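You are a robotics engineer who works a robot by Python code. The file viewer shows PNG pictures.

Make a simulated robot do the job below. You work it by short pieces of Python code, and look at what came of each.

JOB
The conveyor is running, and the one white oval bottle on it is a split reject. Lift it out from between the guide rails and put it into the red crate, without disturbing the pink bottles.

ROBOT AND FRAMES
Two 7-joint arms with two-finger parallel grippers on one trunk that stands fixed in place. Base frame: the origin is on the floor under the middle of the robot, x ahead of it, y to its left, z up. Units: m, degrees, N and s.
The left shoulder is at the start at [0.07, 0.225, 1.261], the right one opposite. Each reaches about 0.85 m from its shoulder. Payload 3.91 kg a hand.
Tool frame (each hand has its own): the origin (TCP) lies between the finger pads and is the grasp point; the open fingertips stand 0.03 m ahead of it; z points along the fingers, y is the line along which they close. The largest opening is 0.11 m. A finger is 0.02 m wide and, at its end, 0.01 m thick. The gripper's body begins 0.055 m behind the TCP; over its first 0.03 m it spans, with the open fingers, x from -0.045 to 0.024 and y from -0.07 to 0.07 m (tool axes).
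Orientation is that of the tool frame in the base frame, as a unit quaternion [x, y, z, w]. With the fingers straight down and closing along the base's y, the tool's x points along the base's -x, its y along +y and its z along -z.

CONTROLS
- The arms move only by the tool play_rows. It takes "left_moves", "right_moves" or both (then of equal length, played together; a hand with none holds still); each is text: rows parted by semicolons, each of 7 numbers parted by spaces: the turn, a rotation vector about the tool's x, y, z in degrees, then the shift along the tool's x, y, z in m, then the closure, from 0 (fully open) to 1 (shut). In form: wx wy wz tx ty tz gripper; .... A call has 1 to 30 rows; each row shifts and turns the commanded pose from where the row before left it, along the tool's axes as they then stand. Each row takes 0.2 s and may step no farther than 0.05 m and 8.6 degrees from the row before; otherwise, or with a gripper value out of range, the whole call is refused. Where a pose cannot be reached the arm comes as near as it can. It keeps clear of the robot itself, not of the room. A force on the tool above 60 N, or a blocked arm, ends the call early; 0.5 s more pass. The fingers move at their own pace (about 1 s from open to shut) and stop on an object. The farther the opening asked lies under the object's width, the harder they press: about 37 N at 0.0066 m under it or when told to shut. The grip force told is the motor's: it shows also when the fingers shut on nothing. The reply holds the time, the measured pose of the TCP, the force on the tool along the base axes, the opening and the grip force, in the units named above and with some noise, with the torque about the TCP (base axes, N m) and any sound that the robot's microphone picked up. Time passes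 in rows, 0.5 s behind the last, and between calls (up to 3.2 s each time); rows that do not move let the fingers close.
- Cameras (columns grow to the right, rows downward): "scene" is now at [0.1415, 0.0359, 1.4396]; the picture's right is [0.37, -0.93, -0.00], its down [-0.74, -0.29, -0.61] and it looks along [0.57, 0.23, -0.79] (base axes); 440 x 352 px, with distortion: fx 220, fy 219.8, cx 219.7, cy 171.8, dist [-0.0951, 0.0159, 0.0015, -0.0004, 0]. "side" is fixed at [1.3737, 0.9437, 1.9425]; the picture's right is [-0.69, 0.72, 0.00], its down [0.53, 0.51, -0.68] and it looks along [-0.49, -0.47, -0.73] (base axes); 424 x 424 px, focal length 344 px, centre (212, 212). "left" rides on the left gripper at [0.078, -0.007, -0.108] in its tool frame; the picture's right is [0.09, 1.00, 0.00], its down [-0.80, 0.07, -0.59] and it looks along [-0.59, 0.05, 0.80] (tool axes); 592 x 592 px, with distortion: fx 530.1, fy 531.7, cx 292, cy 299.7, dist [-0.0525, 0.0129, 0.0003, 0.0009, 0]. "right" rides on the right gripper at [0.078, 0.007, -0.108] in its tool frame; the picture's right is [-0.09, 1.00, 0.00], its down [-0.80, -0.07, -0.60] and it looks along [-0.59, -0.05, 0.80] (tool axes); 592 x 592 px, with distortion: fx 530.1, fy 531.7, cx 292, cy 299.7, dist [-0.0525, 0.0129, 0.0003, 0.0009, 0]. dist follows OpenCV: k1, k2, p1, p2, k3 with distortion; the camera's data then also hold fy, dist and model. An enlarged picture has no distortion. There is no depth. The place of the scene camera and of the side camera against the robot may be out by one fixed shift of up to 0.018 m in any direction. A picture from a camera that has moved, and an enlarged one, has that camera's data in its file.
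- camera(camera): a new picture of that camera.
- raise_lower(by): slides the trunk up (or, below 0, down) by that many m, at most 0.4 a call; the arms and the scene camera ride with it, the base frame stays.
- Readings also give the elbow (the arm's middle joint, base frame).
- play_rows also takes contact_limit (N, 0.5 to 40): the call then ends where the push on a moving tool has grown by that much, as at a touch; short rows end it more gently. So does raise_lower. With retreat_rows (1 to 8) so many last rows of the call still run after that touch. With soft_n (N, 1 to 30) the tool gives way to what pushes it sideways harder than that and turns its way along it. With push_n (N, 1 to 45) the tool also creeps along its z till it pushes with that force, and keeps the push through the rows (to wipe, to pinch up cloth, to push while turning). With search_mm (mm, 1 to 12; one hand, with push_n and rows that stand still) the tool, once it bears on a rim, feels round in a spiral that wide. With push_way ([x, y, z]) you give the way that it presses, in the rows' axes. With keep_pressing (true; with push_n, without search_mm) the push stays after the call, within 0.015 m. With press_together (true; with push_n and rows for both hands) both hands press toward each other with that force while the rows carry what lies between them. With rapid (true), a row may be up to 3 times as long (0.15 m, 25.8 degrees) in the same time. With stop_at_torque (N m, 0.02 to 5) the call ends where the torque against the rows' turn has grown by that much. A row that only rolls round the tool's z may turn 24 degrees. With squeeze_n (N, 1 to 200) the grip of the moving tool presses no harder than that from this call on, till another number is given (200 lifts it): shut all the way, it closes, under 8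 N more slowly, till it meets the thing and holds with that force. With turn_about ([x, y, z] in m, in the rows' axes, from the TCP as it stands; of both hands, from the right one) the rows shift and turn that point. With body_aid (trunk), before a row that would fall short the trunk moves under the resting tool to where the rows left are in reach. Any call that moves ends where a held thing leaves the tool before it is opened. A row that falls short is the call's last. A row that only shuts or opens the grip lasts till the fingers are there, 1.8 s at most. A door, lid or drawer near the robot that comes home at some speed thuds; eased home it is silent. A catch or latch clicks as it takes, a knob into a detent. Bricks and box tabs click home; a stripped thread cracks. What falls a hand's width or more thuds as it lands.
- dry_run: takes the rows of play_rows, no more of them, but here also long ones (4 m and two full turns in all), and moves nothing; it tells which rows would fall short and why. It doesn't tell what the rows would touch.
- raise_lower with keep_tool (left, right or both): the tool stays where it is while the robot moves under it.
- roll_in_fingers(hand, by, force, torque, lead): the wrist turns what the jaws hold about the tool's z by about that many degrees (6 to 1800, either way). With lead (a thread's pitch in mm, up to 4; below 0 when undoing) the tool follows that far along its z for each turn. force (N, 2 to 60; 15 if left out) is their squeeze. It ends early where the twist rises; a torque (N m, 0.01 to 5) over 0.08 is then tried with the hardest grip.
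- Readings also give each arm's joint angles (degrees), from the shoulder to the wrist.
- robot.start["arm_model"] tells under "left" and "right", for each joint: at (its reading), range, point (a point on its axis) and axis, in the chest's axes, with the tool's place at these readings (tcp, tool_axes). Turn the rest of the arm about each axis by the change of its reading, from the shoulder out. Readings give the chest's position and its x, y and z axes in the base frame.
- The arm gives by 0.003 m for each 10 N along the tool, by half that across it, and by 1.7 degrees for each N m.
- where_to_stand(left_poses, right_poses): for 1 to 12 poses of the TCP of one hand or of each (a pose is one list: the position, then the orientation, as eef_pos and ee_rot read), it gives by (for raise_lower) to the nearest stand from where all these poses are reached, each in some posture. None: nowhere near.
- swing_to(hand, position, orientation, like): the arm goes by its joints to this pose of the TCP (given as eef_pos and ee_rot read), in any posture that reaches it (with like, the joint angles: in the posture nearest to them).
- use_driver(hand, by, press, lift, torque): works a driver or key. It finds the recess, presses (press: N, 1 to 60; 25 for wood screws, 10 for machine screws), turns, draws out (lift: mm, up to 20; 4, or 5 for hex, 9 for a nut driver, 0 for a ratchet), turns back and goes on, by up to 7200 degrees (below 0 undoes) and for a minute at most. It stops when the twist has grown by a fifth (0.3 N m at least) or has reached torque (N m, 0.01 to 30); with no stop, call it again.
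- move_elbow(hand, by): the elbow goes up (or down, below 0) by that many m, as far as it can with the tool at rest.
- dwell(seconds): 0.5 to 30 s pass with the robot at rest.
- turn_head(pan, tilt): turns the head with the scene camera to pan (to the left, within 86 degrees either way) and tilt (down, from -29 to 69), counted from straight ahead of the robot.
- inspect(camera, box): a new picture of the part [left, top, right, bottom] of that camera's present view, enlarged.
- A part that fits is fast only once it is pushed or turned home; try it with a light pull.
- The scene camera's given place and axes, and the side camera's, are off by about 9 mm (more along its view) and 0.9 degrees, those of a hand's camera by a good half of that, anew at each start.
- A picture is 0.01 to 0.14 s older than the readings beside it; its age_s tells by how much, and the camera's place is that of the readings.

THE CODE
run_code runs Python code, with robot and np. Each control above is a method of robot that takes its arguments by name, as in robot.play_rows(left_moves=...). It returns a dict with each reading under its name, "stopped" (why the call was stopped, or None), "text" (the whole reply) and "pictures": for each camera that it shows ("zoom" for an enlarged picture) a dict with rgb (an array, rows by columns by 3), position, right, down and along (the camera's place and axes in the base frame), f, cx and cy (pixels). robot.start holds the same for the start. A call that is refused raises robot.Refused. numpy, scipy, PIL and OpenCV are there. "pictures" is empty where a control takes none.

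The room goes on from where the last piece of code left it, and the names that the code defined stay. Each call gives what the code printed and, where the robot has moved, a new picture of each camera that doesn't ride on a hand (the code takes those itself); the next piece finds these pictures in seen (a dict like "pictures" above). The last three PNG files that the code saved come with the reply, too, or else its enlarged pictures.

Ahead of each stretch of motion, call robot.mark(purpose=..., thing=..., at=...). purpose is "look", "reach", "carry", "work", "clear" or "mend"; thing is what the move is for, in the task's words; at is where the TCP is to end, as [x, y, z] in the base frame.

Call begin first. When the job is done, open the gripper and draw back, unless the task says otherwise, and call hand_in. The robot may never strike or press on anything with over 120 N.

Request:
begin()

```text
The code runs in /workdir/runs/start0.
t: 0.0
left_eef_pos: [0.4227, 0.3469, 1.3255]
left_ee_rot: [0.0, 1.0, -0.001, 0.0]
left_ft_force: [1.1, -0.3, -0.6]
left_moment: [0.03, 0.01, 0.0]
left_grip_width: 0.11
left_gripper_force: 0.0
left_joint angles: [162.3, -13.4, 128.5, 91.4, 83.8, 67.7, -145.9]
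left_elbow: [0.1732, 0.1697, 1.5389]
right_eef_pos: [0.3073, 0.0151, 1.4123]
right_ee_rot: [0.0, 1.0, 0.0, -0.001]
right_ft_force: [0.0, 0.4, -0.1]
right_moment: [-0.01, 0.0, 0.01]
right_grip_width: 0.1099
right_gripper_force: 0.0
right_joint angles: [157.9, 10.9, -118.7, 83.6, 80.0, 115.0, -42.3]
right_elbow: [0.1913, -0.2642, 1.532]
trunk travel left (down, up): [-0.756, 0.184]
chest position: [0.0034, 0.0005, 1.2592]
chest axes: [[1.0, 0.0, -0.0031], [0.0, 1.0, -0.0008], [0.0031, 0.0008, 1.0]]
head pan, tilt: [21.8, 52.3]
at 0 s; pictures: scene, side
```

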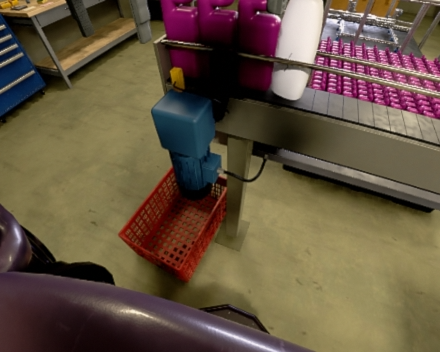

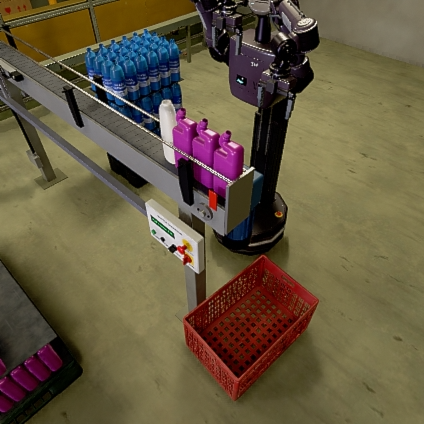

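```python
from PIL import Image
import cv2
print(robot.start.keys())
print(robot.start['text'])
for k,p in robot.start['pictures'].items():
    print(k,{a:b for a,b in p.items() if a!='rgb'})
print(robot.start['arm_model'])
def save(p,name,sc=1):
    im=Image.fromarray(p['rgb'])
    if sc!=1: im=im.resize((int(im.width*sc),int(im.height*sc)),Image.LANCZOS)
    im.save(name)
r=robot.inspect(camera='side',box=[140,80,270,210]); z1=r['pictures']['zoom']; print(r['text']); save(z1,'a.png')
r=robot.inspect(camera='scene',box=[150,0,350,160]); z2=r['pictures']['zoom']; print(r['text']); save(z2,'b.png')
r=robot.camera(camera='left'); l0=r['pictures']['left']; print(r['text']); save(l0,'c.png')
```

```text
dict_keys(['stopped', 'text', 't', 'left_eef_pos', 'left_ee_rot', 'left_ft_force', 'left_moment', 'left_grip_width', 'left_gripper_force', 'left_joint angles', 'left_elbow', 'right_eef_pos', 'right_ee_rot', 'right_ft_force', 'right_moment', 'right_grip_width', 'right_gripper_force', 'right_joint angles', 'right_elbow', 'trunk travel left (down, up)', 'chest position', 'chest axes', 'head pan, tilt', 'pictures', 'arm_model'])
t: 0.0
left_eef_pos: [0.4227, 0.3469, 1.3255]
left_ee_rot: [0.0, 1.0, -0.001, 0.0]
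left_ft_force: [1.1, -0.3, -0.6]
left_moment: [0.03, 0.01, 0.0]
left_grip_width: 0.11
left_gripper_force: 0.0
left_joint angles: [162.3, -13.4, 128.5, 91.4, 83.8, 67.7, -145.9]
left_elbow: [0.1732, 0.1697, 1.5389]
right_eef_pos: [0.3073, 0.0151, 1.4123]
right_ee_rot: [0.0, 1.0, 0.0, -0.001]
right_ft_force: [0.0, 0.4, -0.1]
right_moment: [-0.01, 0.0, 0.01]
right_grip_width: 0.1099
right_gripper_force: 0.0
right_joint angles: [157.9, 10.9, -118.7, 83.6, 80.0, 115.0, -42.3]
right_elbow: [0.1913, -0.2642, 1.532]
trunk travel left (down, up): [-0.756, 0.184]
chest position: [0.0034, 0.0005, 1.2592]
chest axes: [[1.0, 0.0, -0.0031], [0.0, 1.0, -0.0008], [0.0031, 0.0008, 1.0]]
head pan, tilt: [21.8, 52.3]
scene {'position': array([0.1415, 0.0359, 1.4396]), 'right': array([ 3.714e-01, -9.285e-01, -4.000e-04]), 'down': array([-0.7365, -0.2943, -0.609 ]), 'along': array([ 0.5653,  0.2265, -0.7932]), 'f': 220.0, 'cx': 219.7, 'cy': 171.8, 'fy': 219.8, 'dist': array([-0.0951,  0.0159,  0.0015, -0.0004,  0.    ]), 'model': 'radial', 'age_s': 0.033}
right {'position': array([0.2305, 0.022 , 1.5205]), 'right': array([ 8.740e-02,  9.961e-01, -7.000e-04]), 'down': array([ 0.8007, -0.0698,  0.5949]), 'along': array([ 0.5926, -0.0526, -0.8038]), 'f': 530.1, 'cx': 292.0, 'cy': 299.7, 'fy': 531.7, 'dist': array([-0.0525,  0.0129,  0.0003,  0.0009,  0.    ]), 'model': 'radial', 'age_s': 0.043}
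left {'position': array([0.344 , 0.3409, 1.4329]), 'right': array([-8.800e-02,  9.961e-01, -3.000e-04]), 'down': array([0.8013, 0.0709, 0.5941]), 'along': array([ 0.5918,  0.052 , -0.8044]), 'f': 530.1, 'cx': 292.0, 'cy': 299.7, 'fy': 531.7, 'dist': array([-0.0525,  0.0129,  0.0003,  0.0009,  0.    ]), 'model': 'radial', 'age_s': 0.024}
side {'position': array([1.3737, 0.9437, 1.9425]), 'right': array([-0.6903,  0.7235,  0.    ]), 'down': array([ 0.5296,  0.5053, -0.6814]), 'along': array([-0.493 , -0.4704, -0.7319]), 'f': 344.3, 'cx': 212.0, 'cy': 212.0, 'age_s': 0.081}
{'left': {'at': [162.28, -13.42, 128.47, 91.45, 83.78, 67.68, -145.92], 'range': [[-66.0, 170.0], [-23.0, 147.0], [-147.0, 147.0], [2.0, 144.0], [-84.0, 84.0], [-115.0, 115.0], [-172.0, 172.0]], 'point': [[0.066, 0.154, 0.0005], [0.066, 0.224, 0.0006], [0.0924, 0.203, 0.084], [0.1669, 0.1694, 0.2785], [0.3556, 0.3838, 0.2865], [0.4132, 0.3449, 0.2583], [0.4135, 0.3449, 0.2033]], 'axis': [[0.0, -1.0, -0.0008], [-0.9535, -0.0002, 0.3014], [-0.2932, 0.2329, -0.9273], [-0.703, 0.6048, 0.3741], [-0.3094, 0.2136, -0.9266], [0.5604, 0.8282, 0.0038], [-0.0055, -0.0009, 1.0]], 'slides': [False, False, False, False, False, False, False], 'tcp': [0.4143, 0.3451, 0.0683], 'tool_axes': [[-1.0, 0.0001, -0.0055], [0.0001, 1.0, 0.0009], [0.0055, 0.0009, -1.0]]}, 'right': {'at': [157.85, 10.9, -118.69, 83.56, 80.0, 115.01, -42.27], 'range': [[-66.0, 170.0], [-23.0, 147.0], [-147.0, 147.0], [2.0, 144.0], [-84.0, 84.0], [-115.0, 115.0], [-172.0, 172.0]], 'point': [[0.066, -0.156, 0.0003], [0.066, -0.226, 0.0002], [0.0991, -0.2431, 0.0822], [0.1864, -0.2657, 0.2729], [0.3479, -0.0335, 0.313], [0.2975, 0.0122, 0.3445], [0.2978, 0.0122, 0.2895]], 'axis': [[0.0, -1.0, -0.0008], [0.9274, 0.0003, -0.3741], [0.3673, -0.1897, 0.9105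], [-0.7796, 0.4711, 0.4127], [0.3081, -0.2852, 0.9076], [-0.6723, -0.7402, -0.0044], [0.0054, 0.001, -1.0]], 'slides': [False, False, False, False, False, False, False], 'tcp': [0.2985, 0.0124, 0.1545], 'tool_axes': [[-1.0, -0.0003, -0.0054], [-0.0003, 1.0, 0.001], [0.0054, 0.001, -1.0]]}}
3.26 times; it has an f, cx and cy of its own
1.97 times; it has an f, cx and cy of its own
taken
at 3 s; pictures: a.png, b.png, c.png
```

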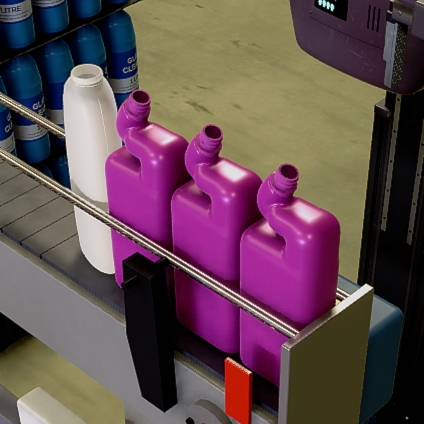

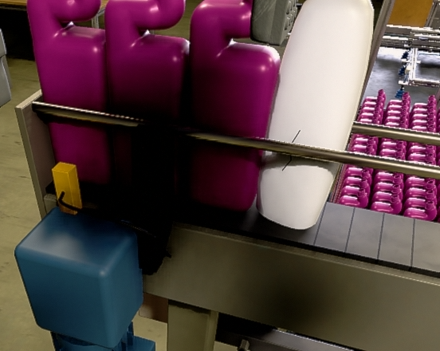

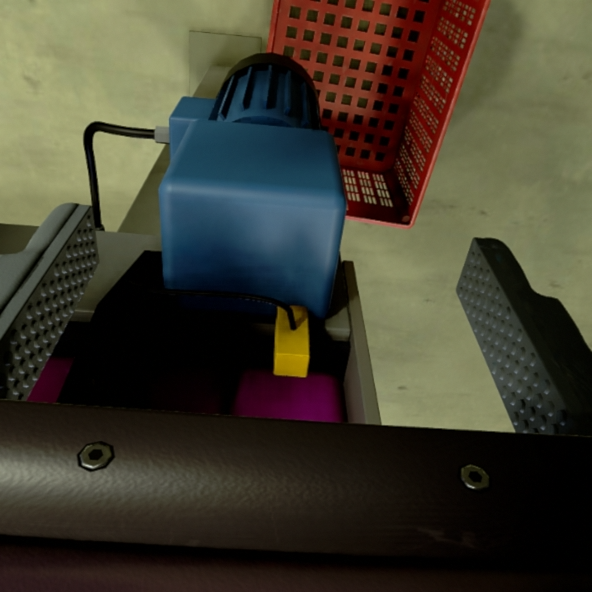

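```python
r=robot.camera(camera='right'); r0=r['pictures']['right']; save(r0,'a.png')
r=robot.camera(camera='side'); s0=r['pictures']['side']; save(s0,'b.png',2.5)
r=robot.camera(camera='scene'); c0=r['pictures']['scene']; save(c0,'c.png',2.5)
print(r['text'])
```

```text
taken
at 5 s; pictures: a.png, b.png, c.png
```

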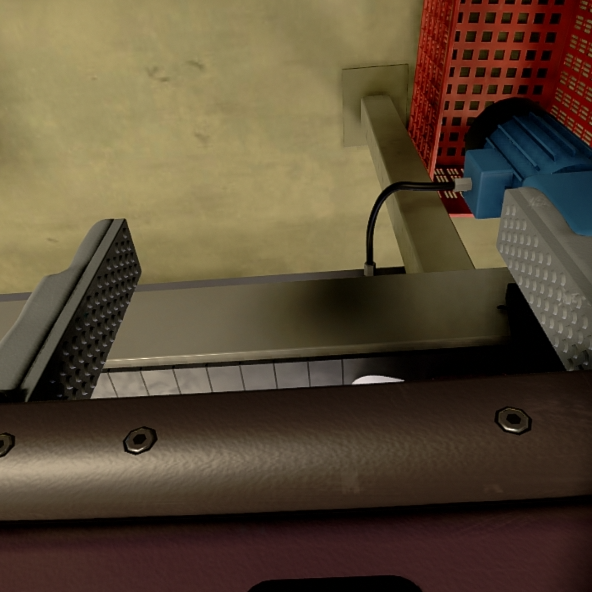

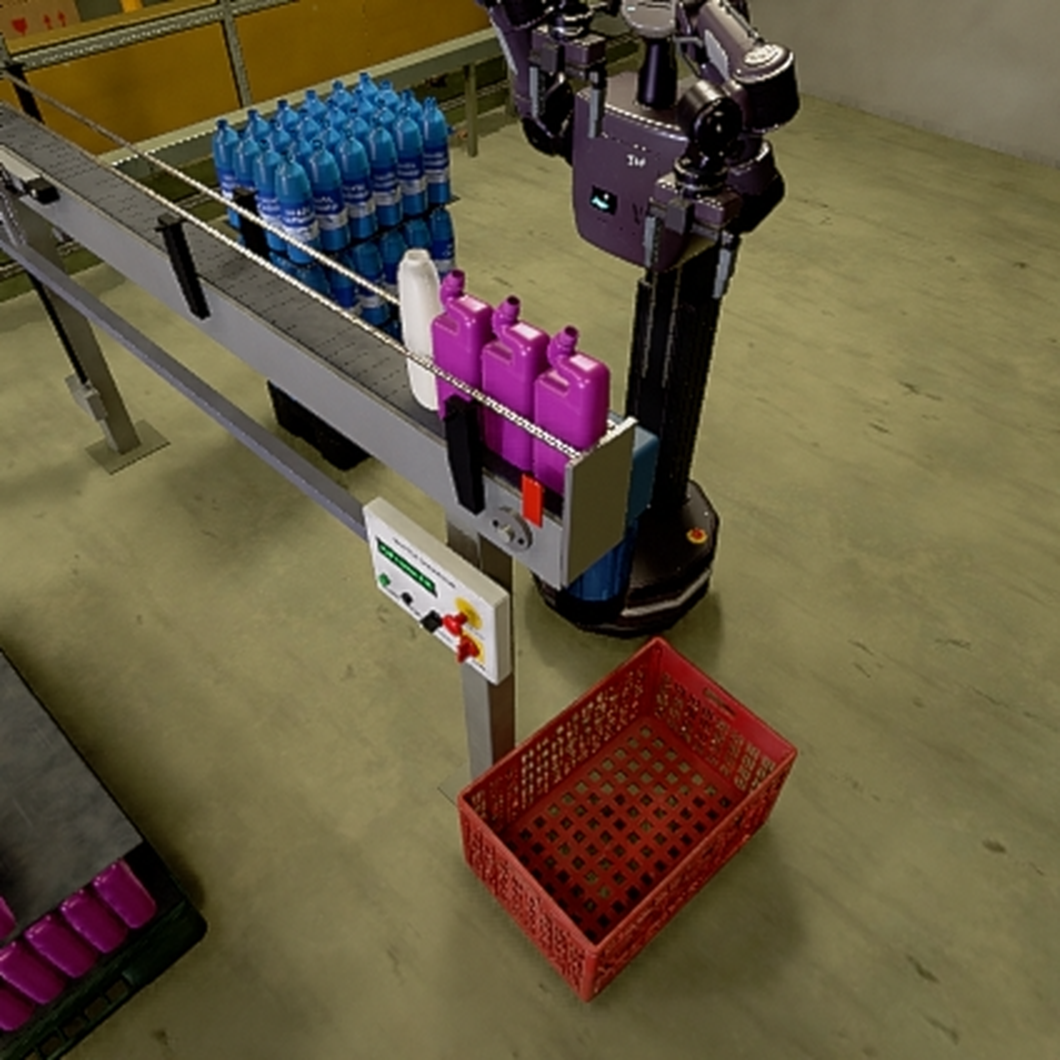

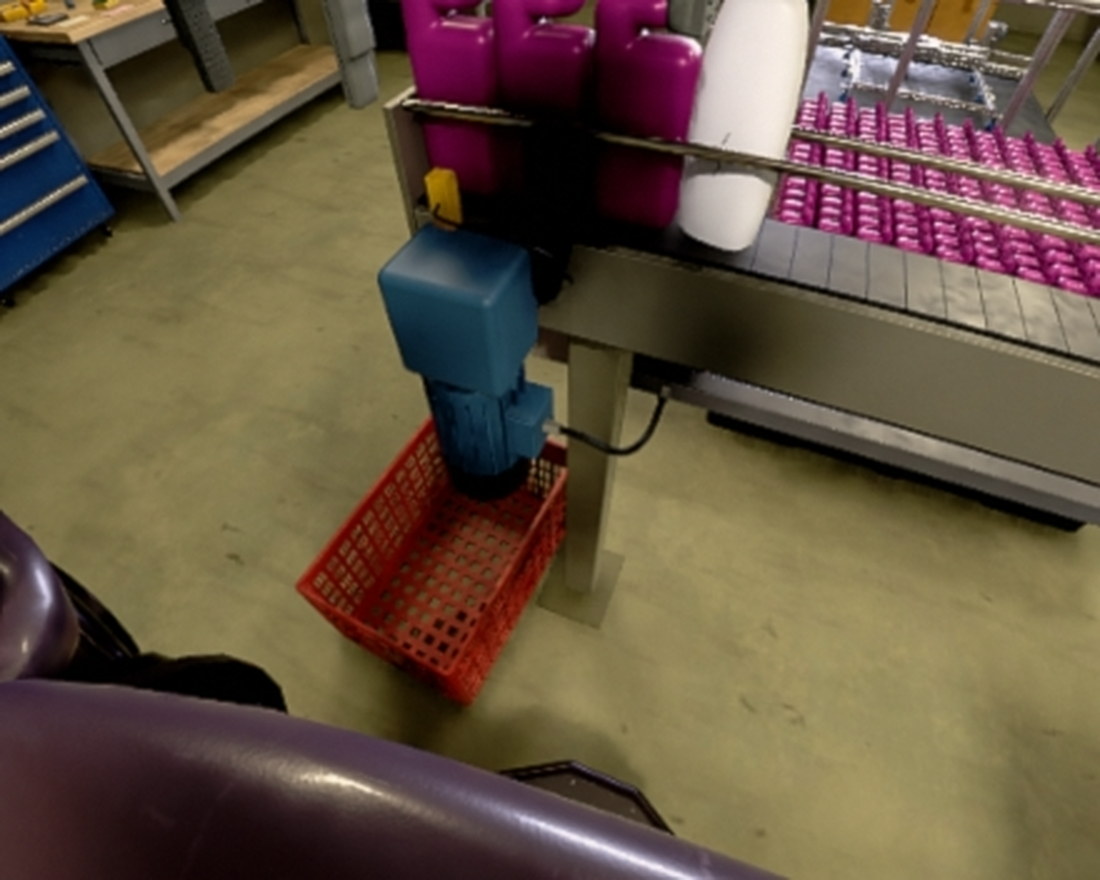

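```python
from scipy.spatial.transform import Rotation as Rot
np.set_printoptions(precision=4,suppress=True)
def ray(p,u,v):
    fx=p['f']; fy=p.get('fy',fx)
    if p.get('dist') is not None:
        K=np.array([[fx,0,p['cx']],[0,fy,p['cy']],[0,0,1]])
        x,y=cv2.undistortPointsIter(np.array([[[u,v]]],float),K,np.array(p['dist'],float),None,None,(3,100,1e-9))[0,0]
    else: x=(u-p['cx'])/fx; y=(v-p['cy'])/fy
    d=x*np.array(p['right'])+y*np.array(p['down'])+np.array(p['along'])
    return np.array(p['position']),d/np.linalg.norm(d)
def proj(p,X):
    X=np.atleast_2d(np.array(X,float))-p['position']
    c=np.stack([X@p['right'],X@p['down'],X@p['along']],1)
    fx=p['f']; fy=p.get('fy',fx)
    K=np.array([[fx,0,p['cx']],[0,fy,p['cy']],[0,0,1]])
    d=p.get('dist'); d=np.zeros(5) if d is None else np.array(d,float)
    return cv2.projectPoints(c,np.zeros(3),np.zeros(3),K,d)[0][:,0]
def tri(*obs):
    A=np.zeros((3,3)); b=np.zeros(3); R=[]
    for p,u,v in obs:
        o,d=ray(p,u,v); M=np.eye(3)-np.outer(d,d); A+=M; b+=M@o; R.append((o,M))
    X=np.linalg.solve(A,b)
    return X,[round(float(np.linalg.norm(M@(X-o))),4) for o,M in R]
def onz(p,u,v,z):
    o,d=ray(p,u,v); return o+d*(z-o[2])/d[2]
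def onax(p,u,v,ax,z):
    o,d=ray(p,u,v); return o+d*(z-o[ax])/d[ax]
S=lambda u,v:(s0,(u+.5)/2.5-.5,(v+.5)/2.5-.5)
C=lambda u,v:(c0,(u+.5)/2.5-.5,(v+.5)/2.5-.5)
print('crate near-left',tri(S(797,750),C(299,587)))
print('crate near-right',tri(S(659,638),C(459,688)))
print('crate far-left',tri(S(592,947),(l0,412,226)))
print('stop top near',tri(S(636,420),C(386,105)))
print('bottle bottom', tri(S(425,408),C(720,250)))
for q in [(797,750),(659,638),(592,947),(459,797)]:
    print(q,onz(*S(*q),0.25),onz(*S(*q),0.3))
print(onz(*S(588,1000),0), onz(*C(466,706),0))
print('leg',onz(*C(599,628),0),onz(r0,342,69,0),onz(l0,189,31,0))
r=robot.inspect(camera='side',box=[145,90,215,170]); z3=r['pictures']['zoom']; print(r['text']); save(z3,'a.png',2)
r=robot.inspect(camera='scene',box=[240,0,350,110]); z4=r['pictures']['zoom']; print(r['text']); save(z4,'b.png',2)
r=robot.inspect(camera='side',box=[170,245,330,405]); z5=r['pictures']['zoom']; print(r['text']); save(z5,'c.png',2)
```

```text
crate near-left (array([0.3427, 0.7225, 0.2961]), [0.0101, 0.0101])
crate near-right (array([0.294 , 0.3135, 0.2605]), [0.0173, 0.0173])
crate far-left (array([0.9301, 0.6779, 0.3043]), [0.0042, 0.0042])
stop top near (array([0.6421, 0.4296, 1.2084]), [0.0063, 0.0063])
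bottle bottom (array([0.7097, 0.0639, 1.0717]), [0.0106, 0.0106])
(797, 750) [0.3052 0.7233 0.25  ] [0.3368 0.7298 0.3   ]
(659, 638) [0.2758 0.3228 0.25  ] [0.3082 0.3412 0.3   ]
(592, 947) [0.9176 0.6654 0.25  ] [0.9311 0.6736 0.3   ]
(459, 797) [0.886  0.2715 0.25  ] [0.9004 0.2913 0.3   ]
[0.9332 0.6852 0.    ] [0.309  0.3229 0.    ]
leg [0.6106 0.0864 0.    ] [0.5852 0.1246 0.    ] [0.598  0.1059 0.    ]
5.30 times; it has an f, cx and cy of its own
2.75 times; it has an f, cx and cy of its own
2.65 times; it has an f, cx and cy of its own
at 5 s; pictures: a.png, b.png, c.png
```

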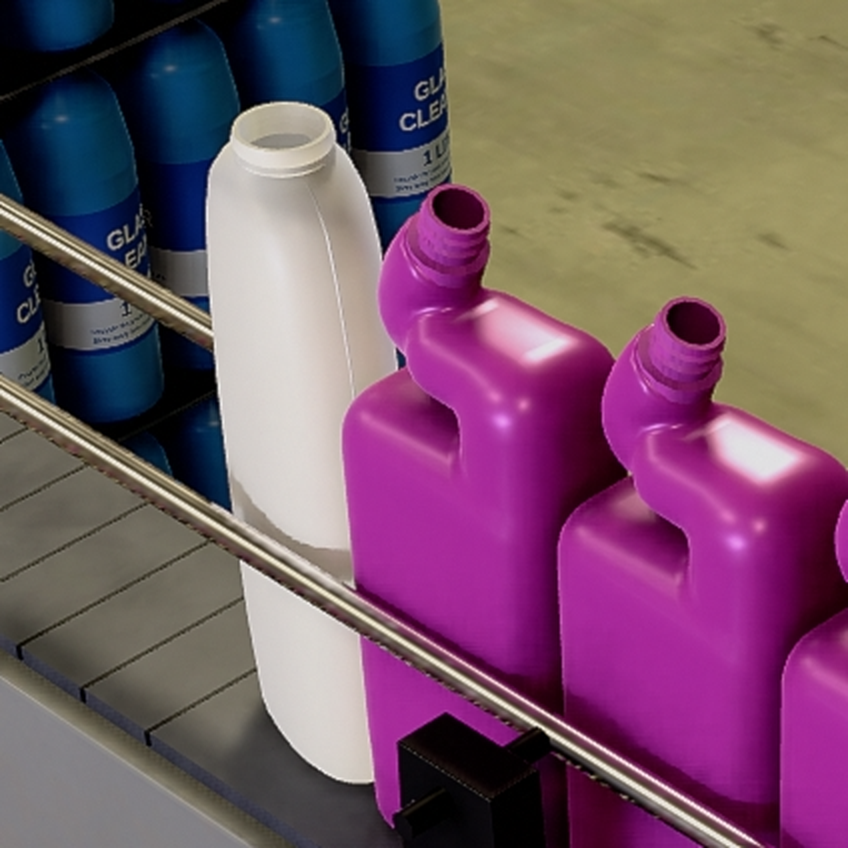

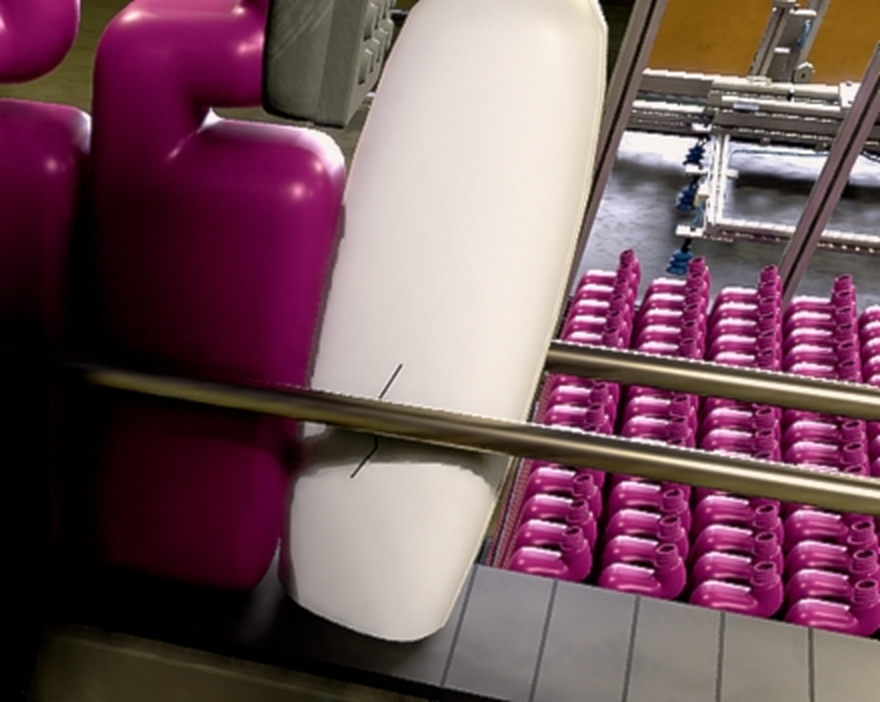

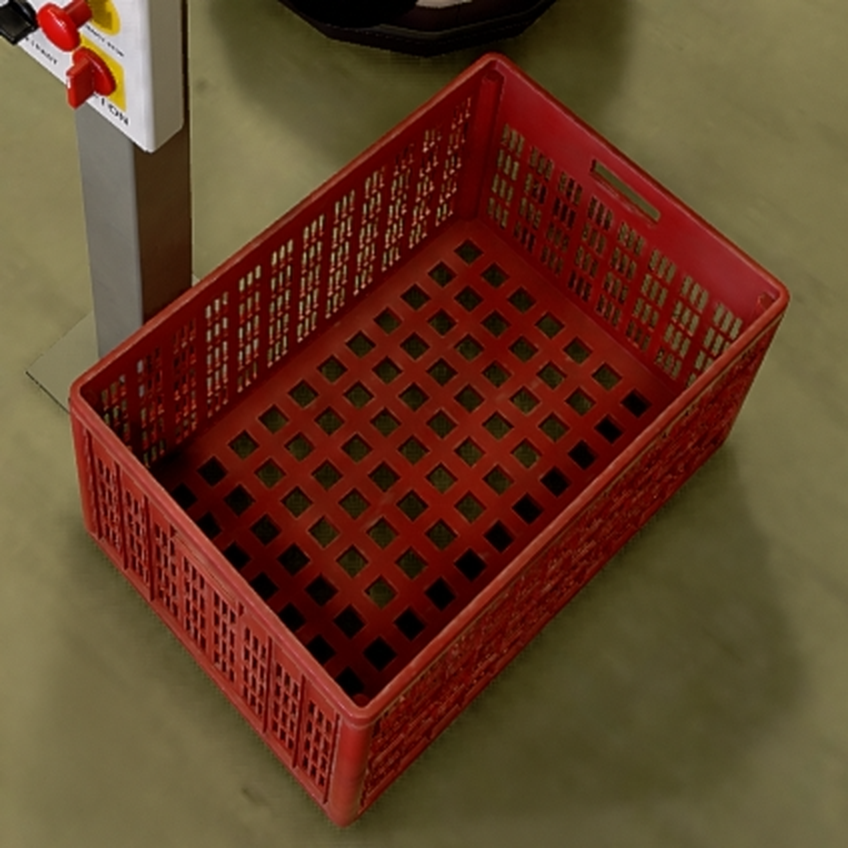

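```python
for z in (z3,z4): print({a:b for a,b in z.items() if a!='rgb'}, z['rgb'].shape)
Z=lambda p,u,v,sc=2:(p,(u+.5)/sc-.5,(v+.5)/sc-.5)
for x in (0.68,0.69,0.70,0.71,0.72):
    print(x,'white top',onax(*Z(z3,283,128),0,x),'pink top',onax(*Z(z3,458,207),0,x),onax(*Z(z3,694,320),0,x))
r=robot.inspect(camera='side',box=[195,0,315,130]); z6=r['pictures']['zoom']; save(z6,'a.png',2)
for h in ('left','right'):
    P=np.array(robot.start[h+'_eef_pos'])
    for s in(-1,1):
        X=P+np.array([0,s*0.06,-0.03]); print(h,s,(proj(z6,X)+.5)*2-.5)
r=robot.inspect(camera='side',box=[190,140,270,240]); z7=r['pictures']['zoom']; save(z7,'b.png',2)
r=robot.inspect(camera='scene',box=[140,20,250,130]); z8=r['pictures']['zoom']; save(z8,'c.png',2)
```

```text
{'position': array([1.3737, 0.9437, 1.9425]), 'right': array([-0.6903,  0.7235,  0.    ]), 'down': array([ 0.5296,  0.5053, -0.6814]), 'along': array([-0.493 , -0.4704, -0.7319]), 'f': 1824.8, 'cx': 381.6, 'cy': 646.6, 'age_s': 0.054} (424, 424, 3)
{'position': array([0.1415, 0.0359, 1.4396]), 'right': array([ 0.3714, -0.9285, -0.0004]), 'down': array([-0.7365, -0.2943, -0.609 ]), 'along': array([ 0.5653,  0.2265, -0.7932]), 'f': 605.4, 'cx': -6.1, 'cy': 522.6, 'age_s': 0.04} (351, 440, 3)
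0.68 white top [0.68   0.0607 1.318 ] pink top [0.68   0.1463 1.3235] [0.68   0.2523 1.3281]
0.69 white top [0.69   0.0735 1.327 ] pink top [0.69   0.1578 1.3324] [0.69   0.2623 1.337 ]
0.7 white top [0.7    0.0862 1.336 ] pink top [0.7    0.1693 1.3414] [0.7    0.2723 1.3458]
0.71 white top [0.71   0.0989 1.345 ] pink top [0.71   0.1808 1.3503] [0.71   0.2822 1.3547]
0.72 white top [0.72   0.1116 1.354 ] pink top [0.72   0.1923 1.3592] [0.72   0.2922 1.3635]
left -1 [[469.4757 674.9262]]
left 1 [[648.0394 755.4373]]
right -1 [[177.5849 288.8512]]
right 1 [[324.0423 344.2012]]
at 5 s; pictures: a.png, b.png, c.png
```

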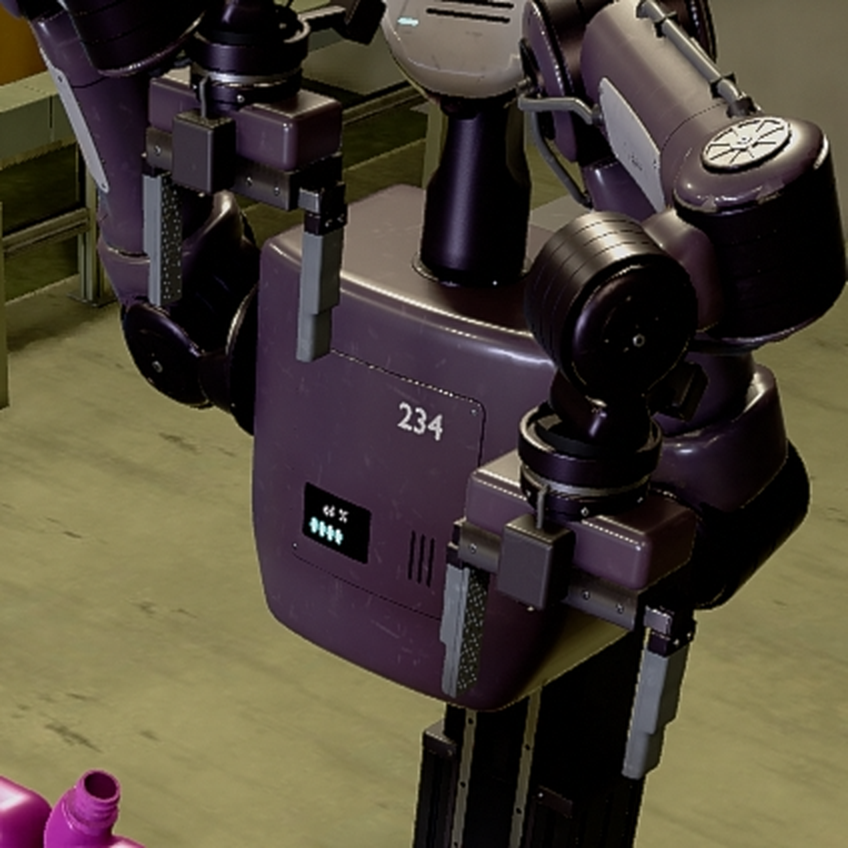

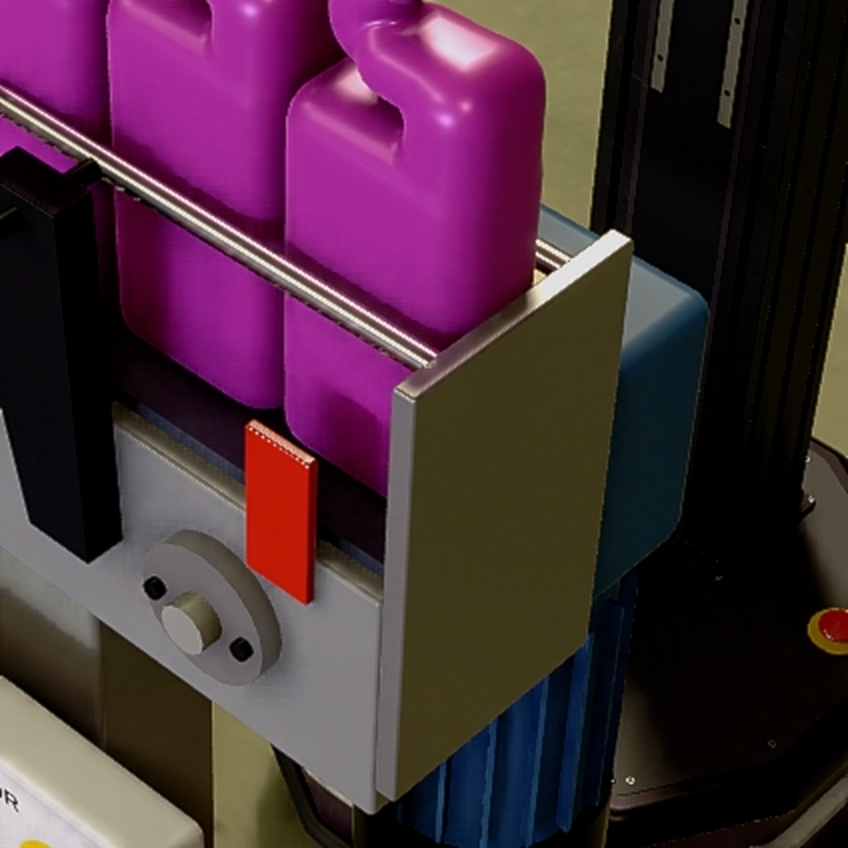

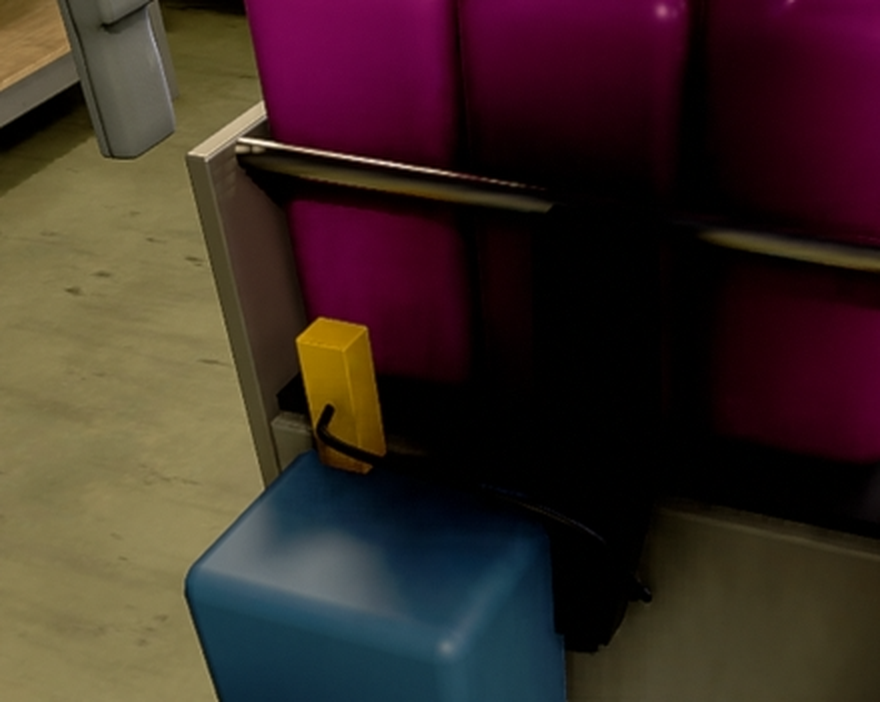

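```python
robot.mark(purpose='look',thing='white oval bottle',at=list(robot.start['left_eef_pos']))
r=robot.turn_head(pan=8,tilt=36); print(r['text'])
r=robot.camera(camera='scene'); c1=r['pictures']['scene']; print({a:b for a,b in c1.items() if a!='rgb'})
uv=proj(c1,[[0.70,0.08,1.34],[0.70,0.08,1.07]]); print(uv)
u,v=uv[0]
r=robot.inspect(camera='scene',box=[int(u-50),int(v-20),int(u+40),int(v+52)]); z9=r['pictures']['zoom']; save(z9,'a.png',2)
r=robot.inspect(camera='scene',box=[int(u-110),int(v-20),int(u+80),int(v+132)]); z10=r['pictures']['zoom']; save(z10,'b.png',2)
```

```text
t: 6.4
left_eef_pos: [0.4223, 0.3472, 1.3257]
left_ee_rot: [0.0, 1.0, -0.001, -0.001]
left_ft_force: [-1.0, -0.1, 0.5]
left_moment: [0.01, -0.01, 0.0]
left_grip_width: 0.11
left_gripper_force: 0.0
left_joint angles: [162.3, -13.3, 128.5, 91.4, 83.9, 67.8, -145.8]
left_elbow: [0.1732, 0.1697, 1.5389]
right_eef_pos: [0.3068, 0.015, 1.4123]
right_ee_rot: [0.0, 1.0, -0.001, -0.001]
right_ft_force: [0.8, -0.6, 0.0]
right_moment: [0.0, 0.06, -0.03]
right_grip_width: 0.1099
right_gripper_force: 0.0
right_joint angles: [157.9, 11.0, -118.6, 83.6, 79.8, 115.0, -42.3]
right_elbow: [0.1908, -0.2661, 1.5335]
trunk travel left (down, up): [-0.756, 0.184]
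chest position: [0.0034, 0.0005, 1.2592]
chest axes: [[1.0, 0.0, -0.0031], [0.0, 1.0, -0.0008], [0.0031, 0.0008, 1.0]]
head pan, tilt: [8.0, 35.9]
{'position': array([0.166 , 0.0168, 1.4692]), 'right': array([ 0.1387, -0.9903,  0.0004]), 'down': array([-0.5837, -0.082 , -0.8078]), 'along': array([ 0.8001,  0.1118, -0.5894]), 'f': 220.0, 'cx': 219.7, 'cy': 171.8, 'fy': 219.8, 'dist': array([-0.0951,  0.0159,  0.0015, -0.0004,  0.    ]), 'model': 'radial', 'age_s': 0.029}
[[224.5243  81.9382]
 [223.4188 173.6368]]
at 7 s; pictures: scene, side, a.png, b.png
```

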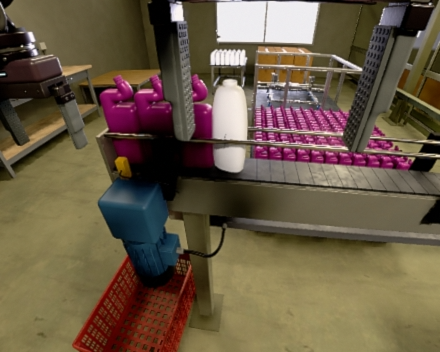

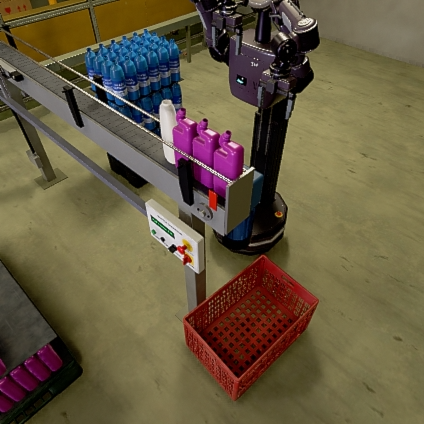

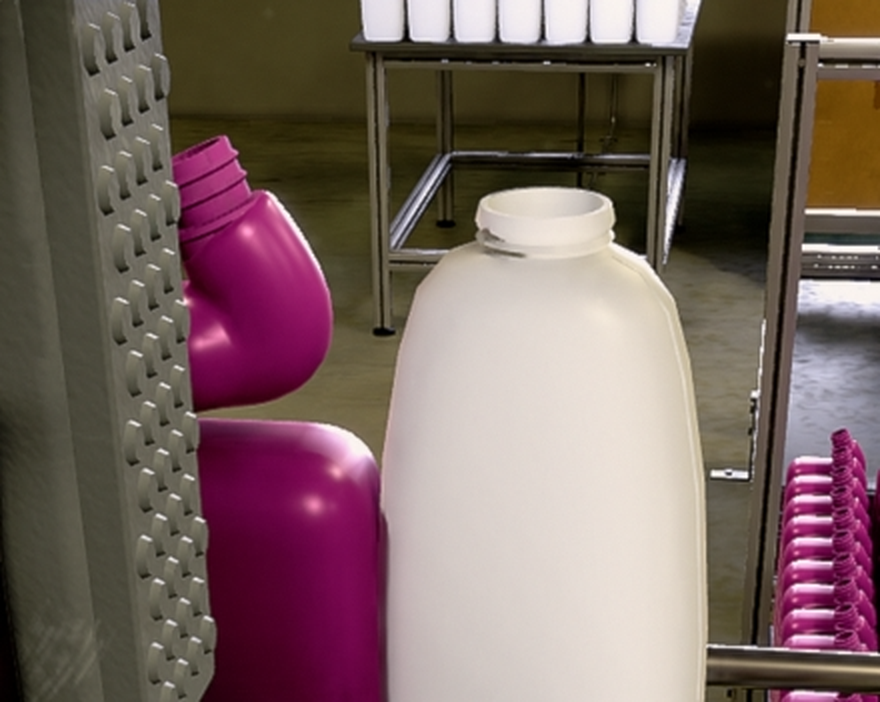

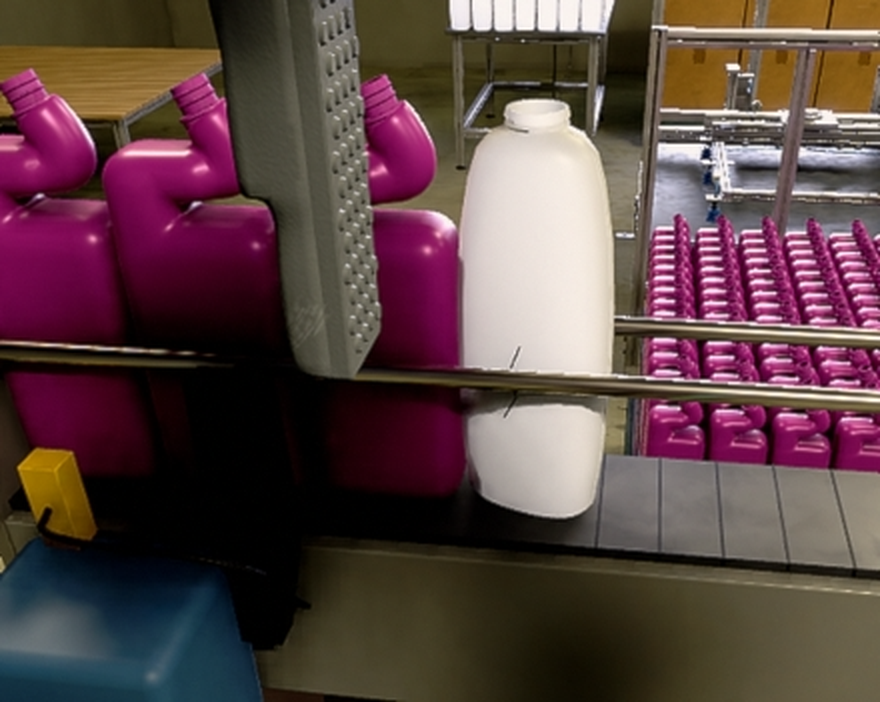

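```python
r=robot.inspect(camera='scene',box=[30,60,160,164]); z11=r['pictures']['zoom']; save(z11,'a.png',2)
r=robot.inspect(camera='scene',box=[310,90,400,162]); z12=r['pictures']['zoom']; save(z12,'b.png',2)
r=robot.inspect(camera='side',box=[165,95,245,175]); z13=r['pictures']['zoom']; save(z13,'c.png',2)
PL=np.array([0.4225,0.347,1.3256]); PR=np.array([0.307,0.015,1.4123])
for nm,z,P,s in (('L-',z11,PL,-1),('L+',z11,PL,1),('R-',z12,PR,-1),('R+',z10,PR,1)):
    print(nm,((proj(z,[P+[dx,s*dy,-0.03] for dx in(-.01,.01) for dy in (.055,.065)])+.5)*2-.5).round().tolist())
```

```text
L- [[297.0, 637.0], [333.0, 640.0], [351.0, 598.0], [386.0, 601.0]]
L+ [[-82.0, 607.0], [-115.0, 604.0], [-13.0, 570.0], [-45.0, 568.0]]
R- [[147.0, 752.0], [278.0, 762.0], [88.0, 622.0], [207.0, 630.0]]
R+ [[283.0, 452.0], [225.0, 447.0], [317.0, 394.0], [264.0, 390.0]]
at 11 s; pictures: a.png, b.png, c.png
```

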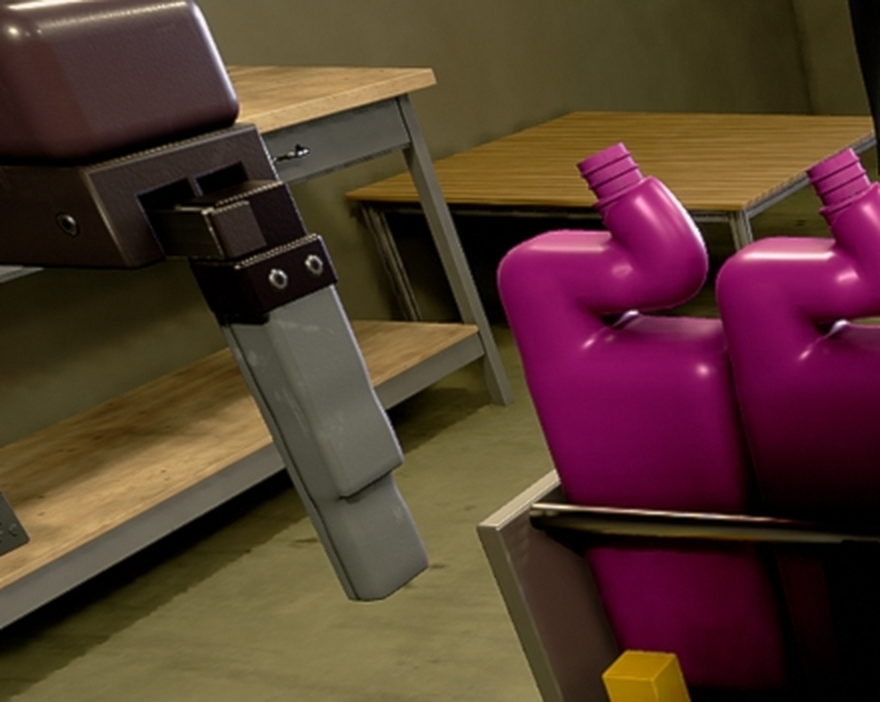

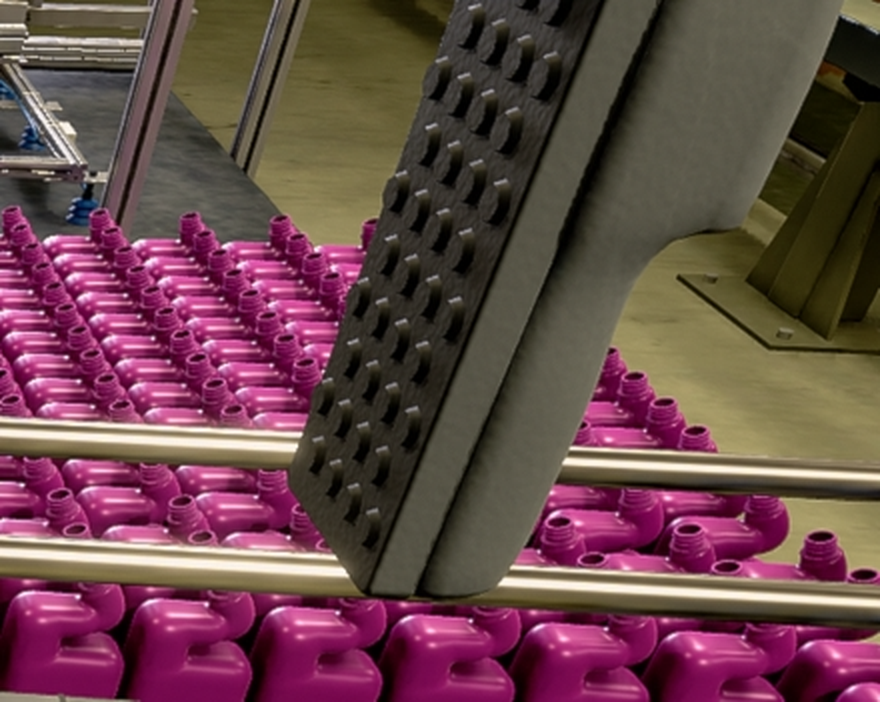

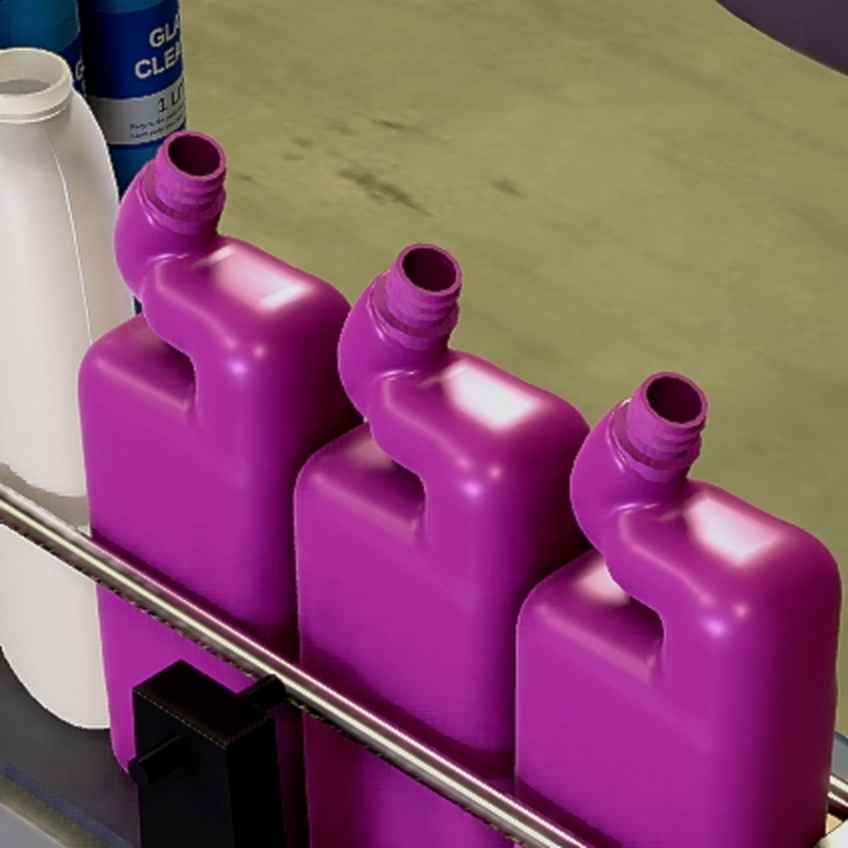

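```python
from scipy.optimize import least_squares
known=[('scene',Z(z11,349,598),PL+[-.01,-.055,-.03]),('scene',Z(z11,433,568),PL+[.01,-.065,-.03]),
('scene',Z(z12,366,594),PR+[-.01,-.055,-.03]),('scene',Z(z12,289,487),PR+[.01,-.055,-.03]),
('scene',Z(z10,352,377),PR+[-.01,.055,-.03]),('scene',Z(z10,381,335),PR+[.01,.055,-.03]),
('left',(l0,92,205),PL+[-.01,-.055,-.03]),('left',(l0,98,263),PL+[.01,-.055,-.03]),('left',(l0,473,238),PL+[-.01,.055,-.03]),('left',(l0,457,289),PL+[.01,.055,-.03]),
('right',(r0,126,219),PR+[-.01,-.055,-.03]),('right',(r0,142,271),PR+[.01,-.055,-.03]),('right',(r0,505,190),PR+[-.01,.055,-.03]),('right',(r0,497,250),PR+[.01,.055,-.03]),
('side',Z(z6,452,692),PL+[0,-.06,-.03]),('side',Z(z6,637,771),PL+[0,.06,-.03]),('side',Z(z6,163,301),PR+[0,-.06,-.03]),('side',Z(z6,312,355),PR+[0,.06,-.03])]
free={'stopO':[('side',Z(z7,633,241)),('scene',Z(z8,187,154)),('scene',Z(z11,477,526))],
'stopI':[('side',Z(z7,613,230)),('scene',Z(z8,205,157)),('scene',Z(z11,495,528))],
'sens1':[('scene',Z(z8,297,339)),('left',(l0,309,353)),('scene',Z(z11,602,676))],
'sens2':[('scene',Z(z8,346,351)),('left',(l0,275,352)),('scene',Z(z11,654,680))],
'foot1':[('right',(r0,342,69)),('left',(l0,189,31)),('scene',C(599,628))],
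'foot2':[('right',(r0,408,65)),('left',(l0,261,37)),('scene',C(538,603))],
'crFL':[('left',(l0,411,224)),('side',Z(z5,360,718))],
'crNL':[('side',Z(z5,786,296)),('scene',C(299,587))],
'wtop':[('side',Z(z3,283,128)),('scene',Z(z9,545,203))],
'p1':[('side',Z(z13,196,155)),('scene',Z(z9,195,148))],
'p2':[('side',Z(z13,430,269)),('scene',Z(z10,188,82)),('scene',Z(z11,829,160))],
'p3':[('side',Z(z13,675,401)),('scene',Z(z11,601,154))]}
cams=['scene','side','left','right']
def corr(c,p,x):
    i=cams.index(c); d=x[6*i:6*i+6]
    R=np.stack([p['right'],p['down'],p['along']],1)
    R2=R@Rot.from_rotvec(d[3:]).as_matrix()
    q=dict(p); q['position']=p['position']+R@d[:3]+(x[24:27] if i<2 else 0)
    q['right'],q['down'],q['along']=R2.T
    return q
def solve(verbose=True):
    names=list(free)
    X0=np.concatenate([np.zeros(27)]+[tri(*[o for c,o in free[n]])[0] for n in names])
    def e(c,o,X,x,s0_):
        q=corr(c,o[0],x); dep=(X-q['position'])@q['along']
        return (proj(q,X)[0]-o[1:])/q['f']*dep/np.hypot(s0_,dep*0.0012)
    def res(x):
        r=[]
        for i in range(4):
            k=1 if i<2 else .55
            r+=list(x[6*i:6*i+3]/(np.array([.005,.005,.008])*k))+list(x[6*i+3:6*i+6]/(np.radians(.55)*k))
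        r+=list(x[24:27]/.008)
        for c,o,X in known: r+=list(e(c,o,X,x,.0012))
        for j,n in enumerate(names):
            for c,o in free[n]: r+=list(e(c,o,x[27+3*j:30+3*j],x,.0005))
            if n.startswith('foot'): r.append((x[29+3*j]-0.006)/.004)
        return np.array(r)
    s=least_squares(res,X0,loss='soft_l1',x_scale=0.01)
    cov=np.linalg.inv(s.jac.T@s.jac); sd=np.sqrt(np.diag(cov))
    if verbose:
        print(res(s.x).round(1))
        for i,c in enumerate(cams): print(c,s.x[6*i:6*i+3],np.degrees(s.x[6*i+3:6*i+6]))
        print(s.x[24:27])
    for j,n in enumerate(names): print(n,s.x[27+3*j:30+3*j],sd[27+3*j:30+3*j])
    return s.x
xs=solve()
```

```text
[-1.3  0.9  1.   0.2 -1.5  0.4  0.1 -1.   0.6  0.6  0.2 -0.   0.4 -1.3
  0.4  0.   0.5  0.4 -2.2 -0.5 -0.1 -1.2 -0.4 -0.4 -0.6  0.4 -0.5 -0.3
  0.3  0.3 -0.8 -0.3  0.9 -0.6  0.   0.2  1.   0.3 -0.6 -0.5  0.   0.2
  0.5  0.3 -0.8 -0.3  0.4 -0.3 -0.3  0.   0.8  0.1 -0.4 -0.3 -0.3  1.3
 -1.  -0.4 -0.4  0.4  0.1 -0.3  0.6 -0.4 -0.  -0.2  0.  -0.   0.   0.3
 -0.  -0.2  0.2  0.3 -0.2 -0.2  0.  -0.1  0.1  0.1  0.1  0.3 -0.9  0.4
 -0.7  0.3  0.1  0.6  0.7  0.5 -0.7  1.3  0.3  0.1 -0.6 -0.4 -0.2  0.9
 -1.3  0.1  0.1 -0.2  0.1  0.2  0.  -0.4  0.1 -0.3  0.   0.4  0.5  0.2
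 -0.2 -0.5 -0.4 -0.2  0.2  0.3  0.1 -0.3 -0.1  0.4  0.1 -0.3 -0.1 -0.2
  0.1]
scene [-0.0067  0.0044  0.0077] [ 0.0903 -0.8085  0.2419]
side [ 0.0003 -0.0049  0.0045] [ 0.3026  0.1135 -0.0262]
left [ 0.0012 -0.0035  0.0016] [0.0059 0.1581 0.1351]
right [-0.0061 -0.0013 -0.0006] [-0.3579 -0.1073 -0.1336]
[-0.0051  0.0031 -0.0044]
stopO [0.6204 0.4314 1.2037] [0.0023 0.0021 0.0014]
stopI [0.6199 0.4222 1.2038] [0.0023 0.002  0.0014]
sens1 [0.5968 0.3777 1.1456] [0.002  0.0013 0.0019]
sens2 [0.5976 0.3535 1.1451] [0.002  0.0012 0.0019]
foot1 [0.5924 0.1144 0.0063] [0.0041 0.0041 0.0039]
foot2 [0.5942 0.2906 0.0064] [0.0041 0.0041 0.0039]
crFL [0.917  0.6804 0.3093] [0.0048 0.004  0.0092]
crNL [0.3309 0.7285 0.3101] [0.0034 0.0045 0.0074]
wtop [0.6833 0.0817 1.3342] [0.0028 0.0014 0.0013]
p1 [0.6874 0.1692 1.3437] [0.0029 0.0016 0.0013]
p2 [0.6822 0.2672 1.3424] [0.0028 0.0018 0.0012]
p3 [0.6834 0.3653 1.3424] [0.0029 0.0022 0.0013]
at 11 s; pictures: none, as the robot has not moved
```

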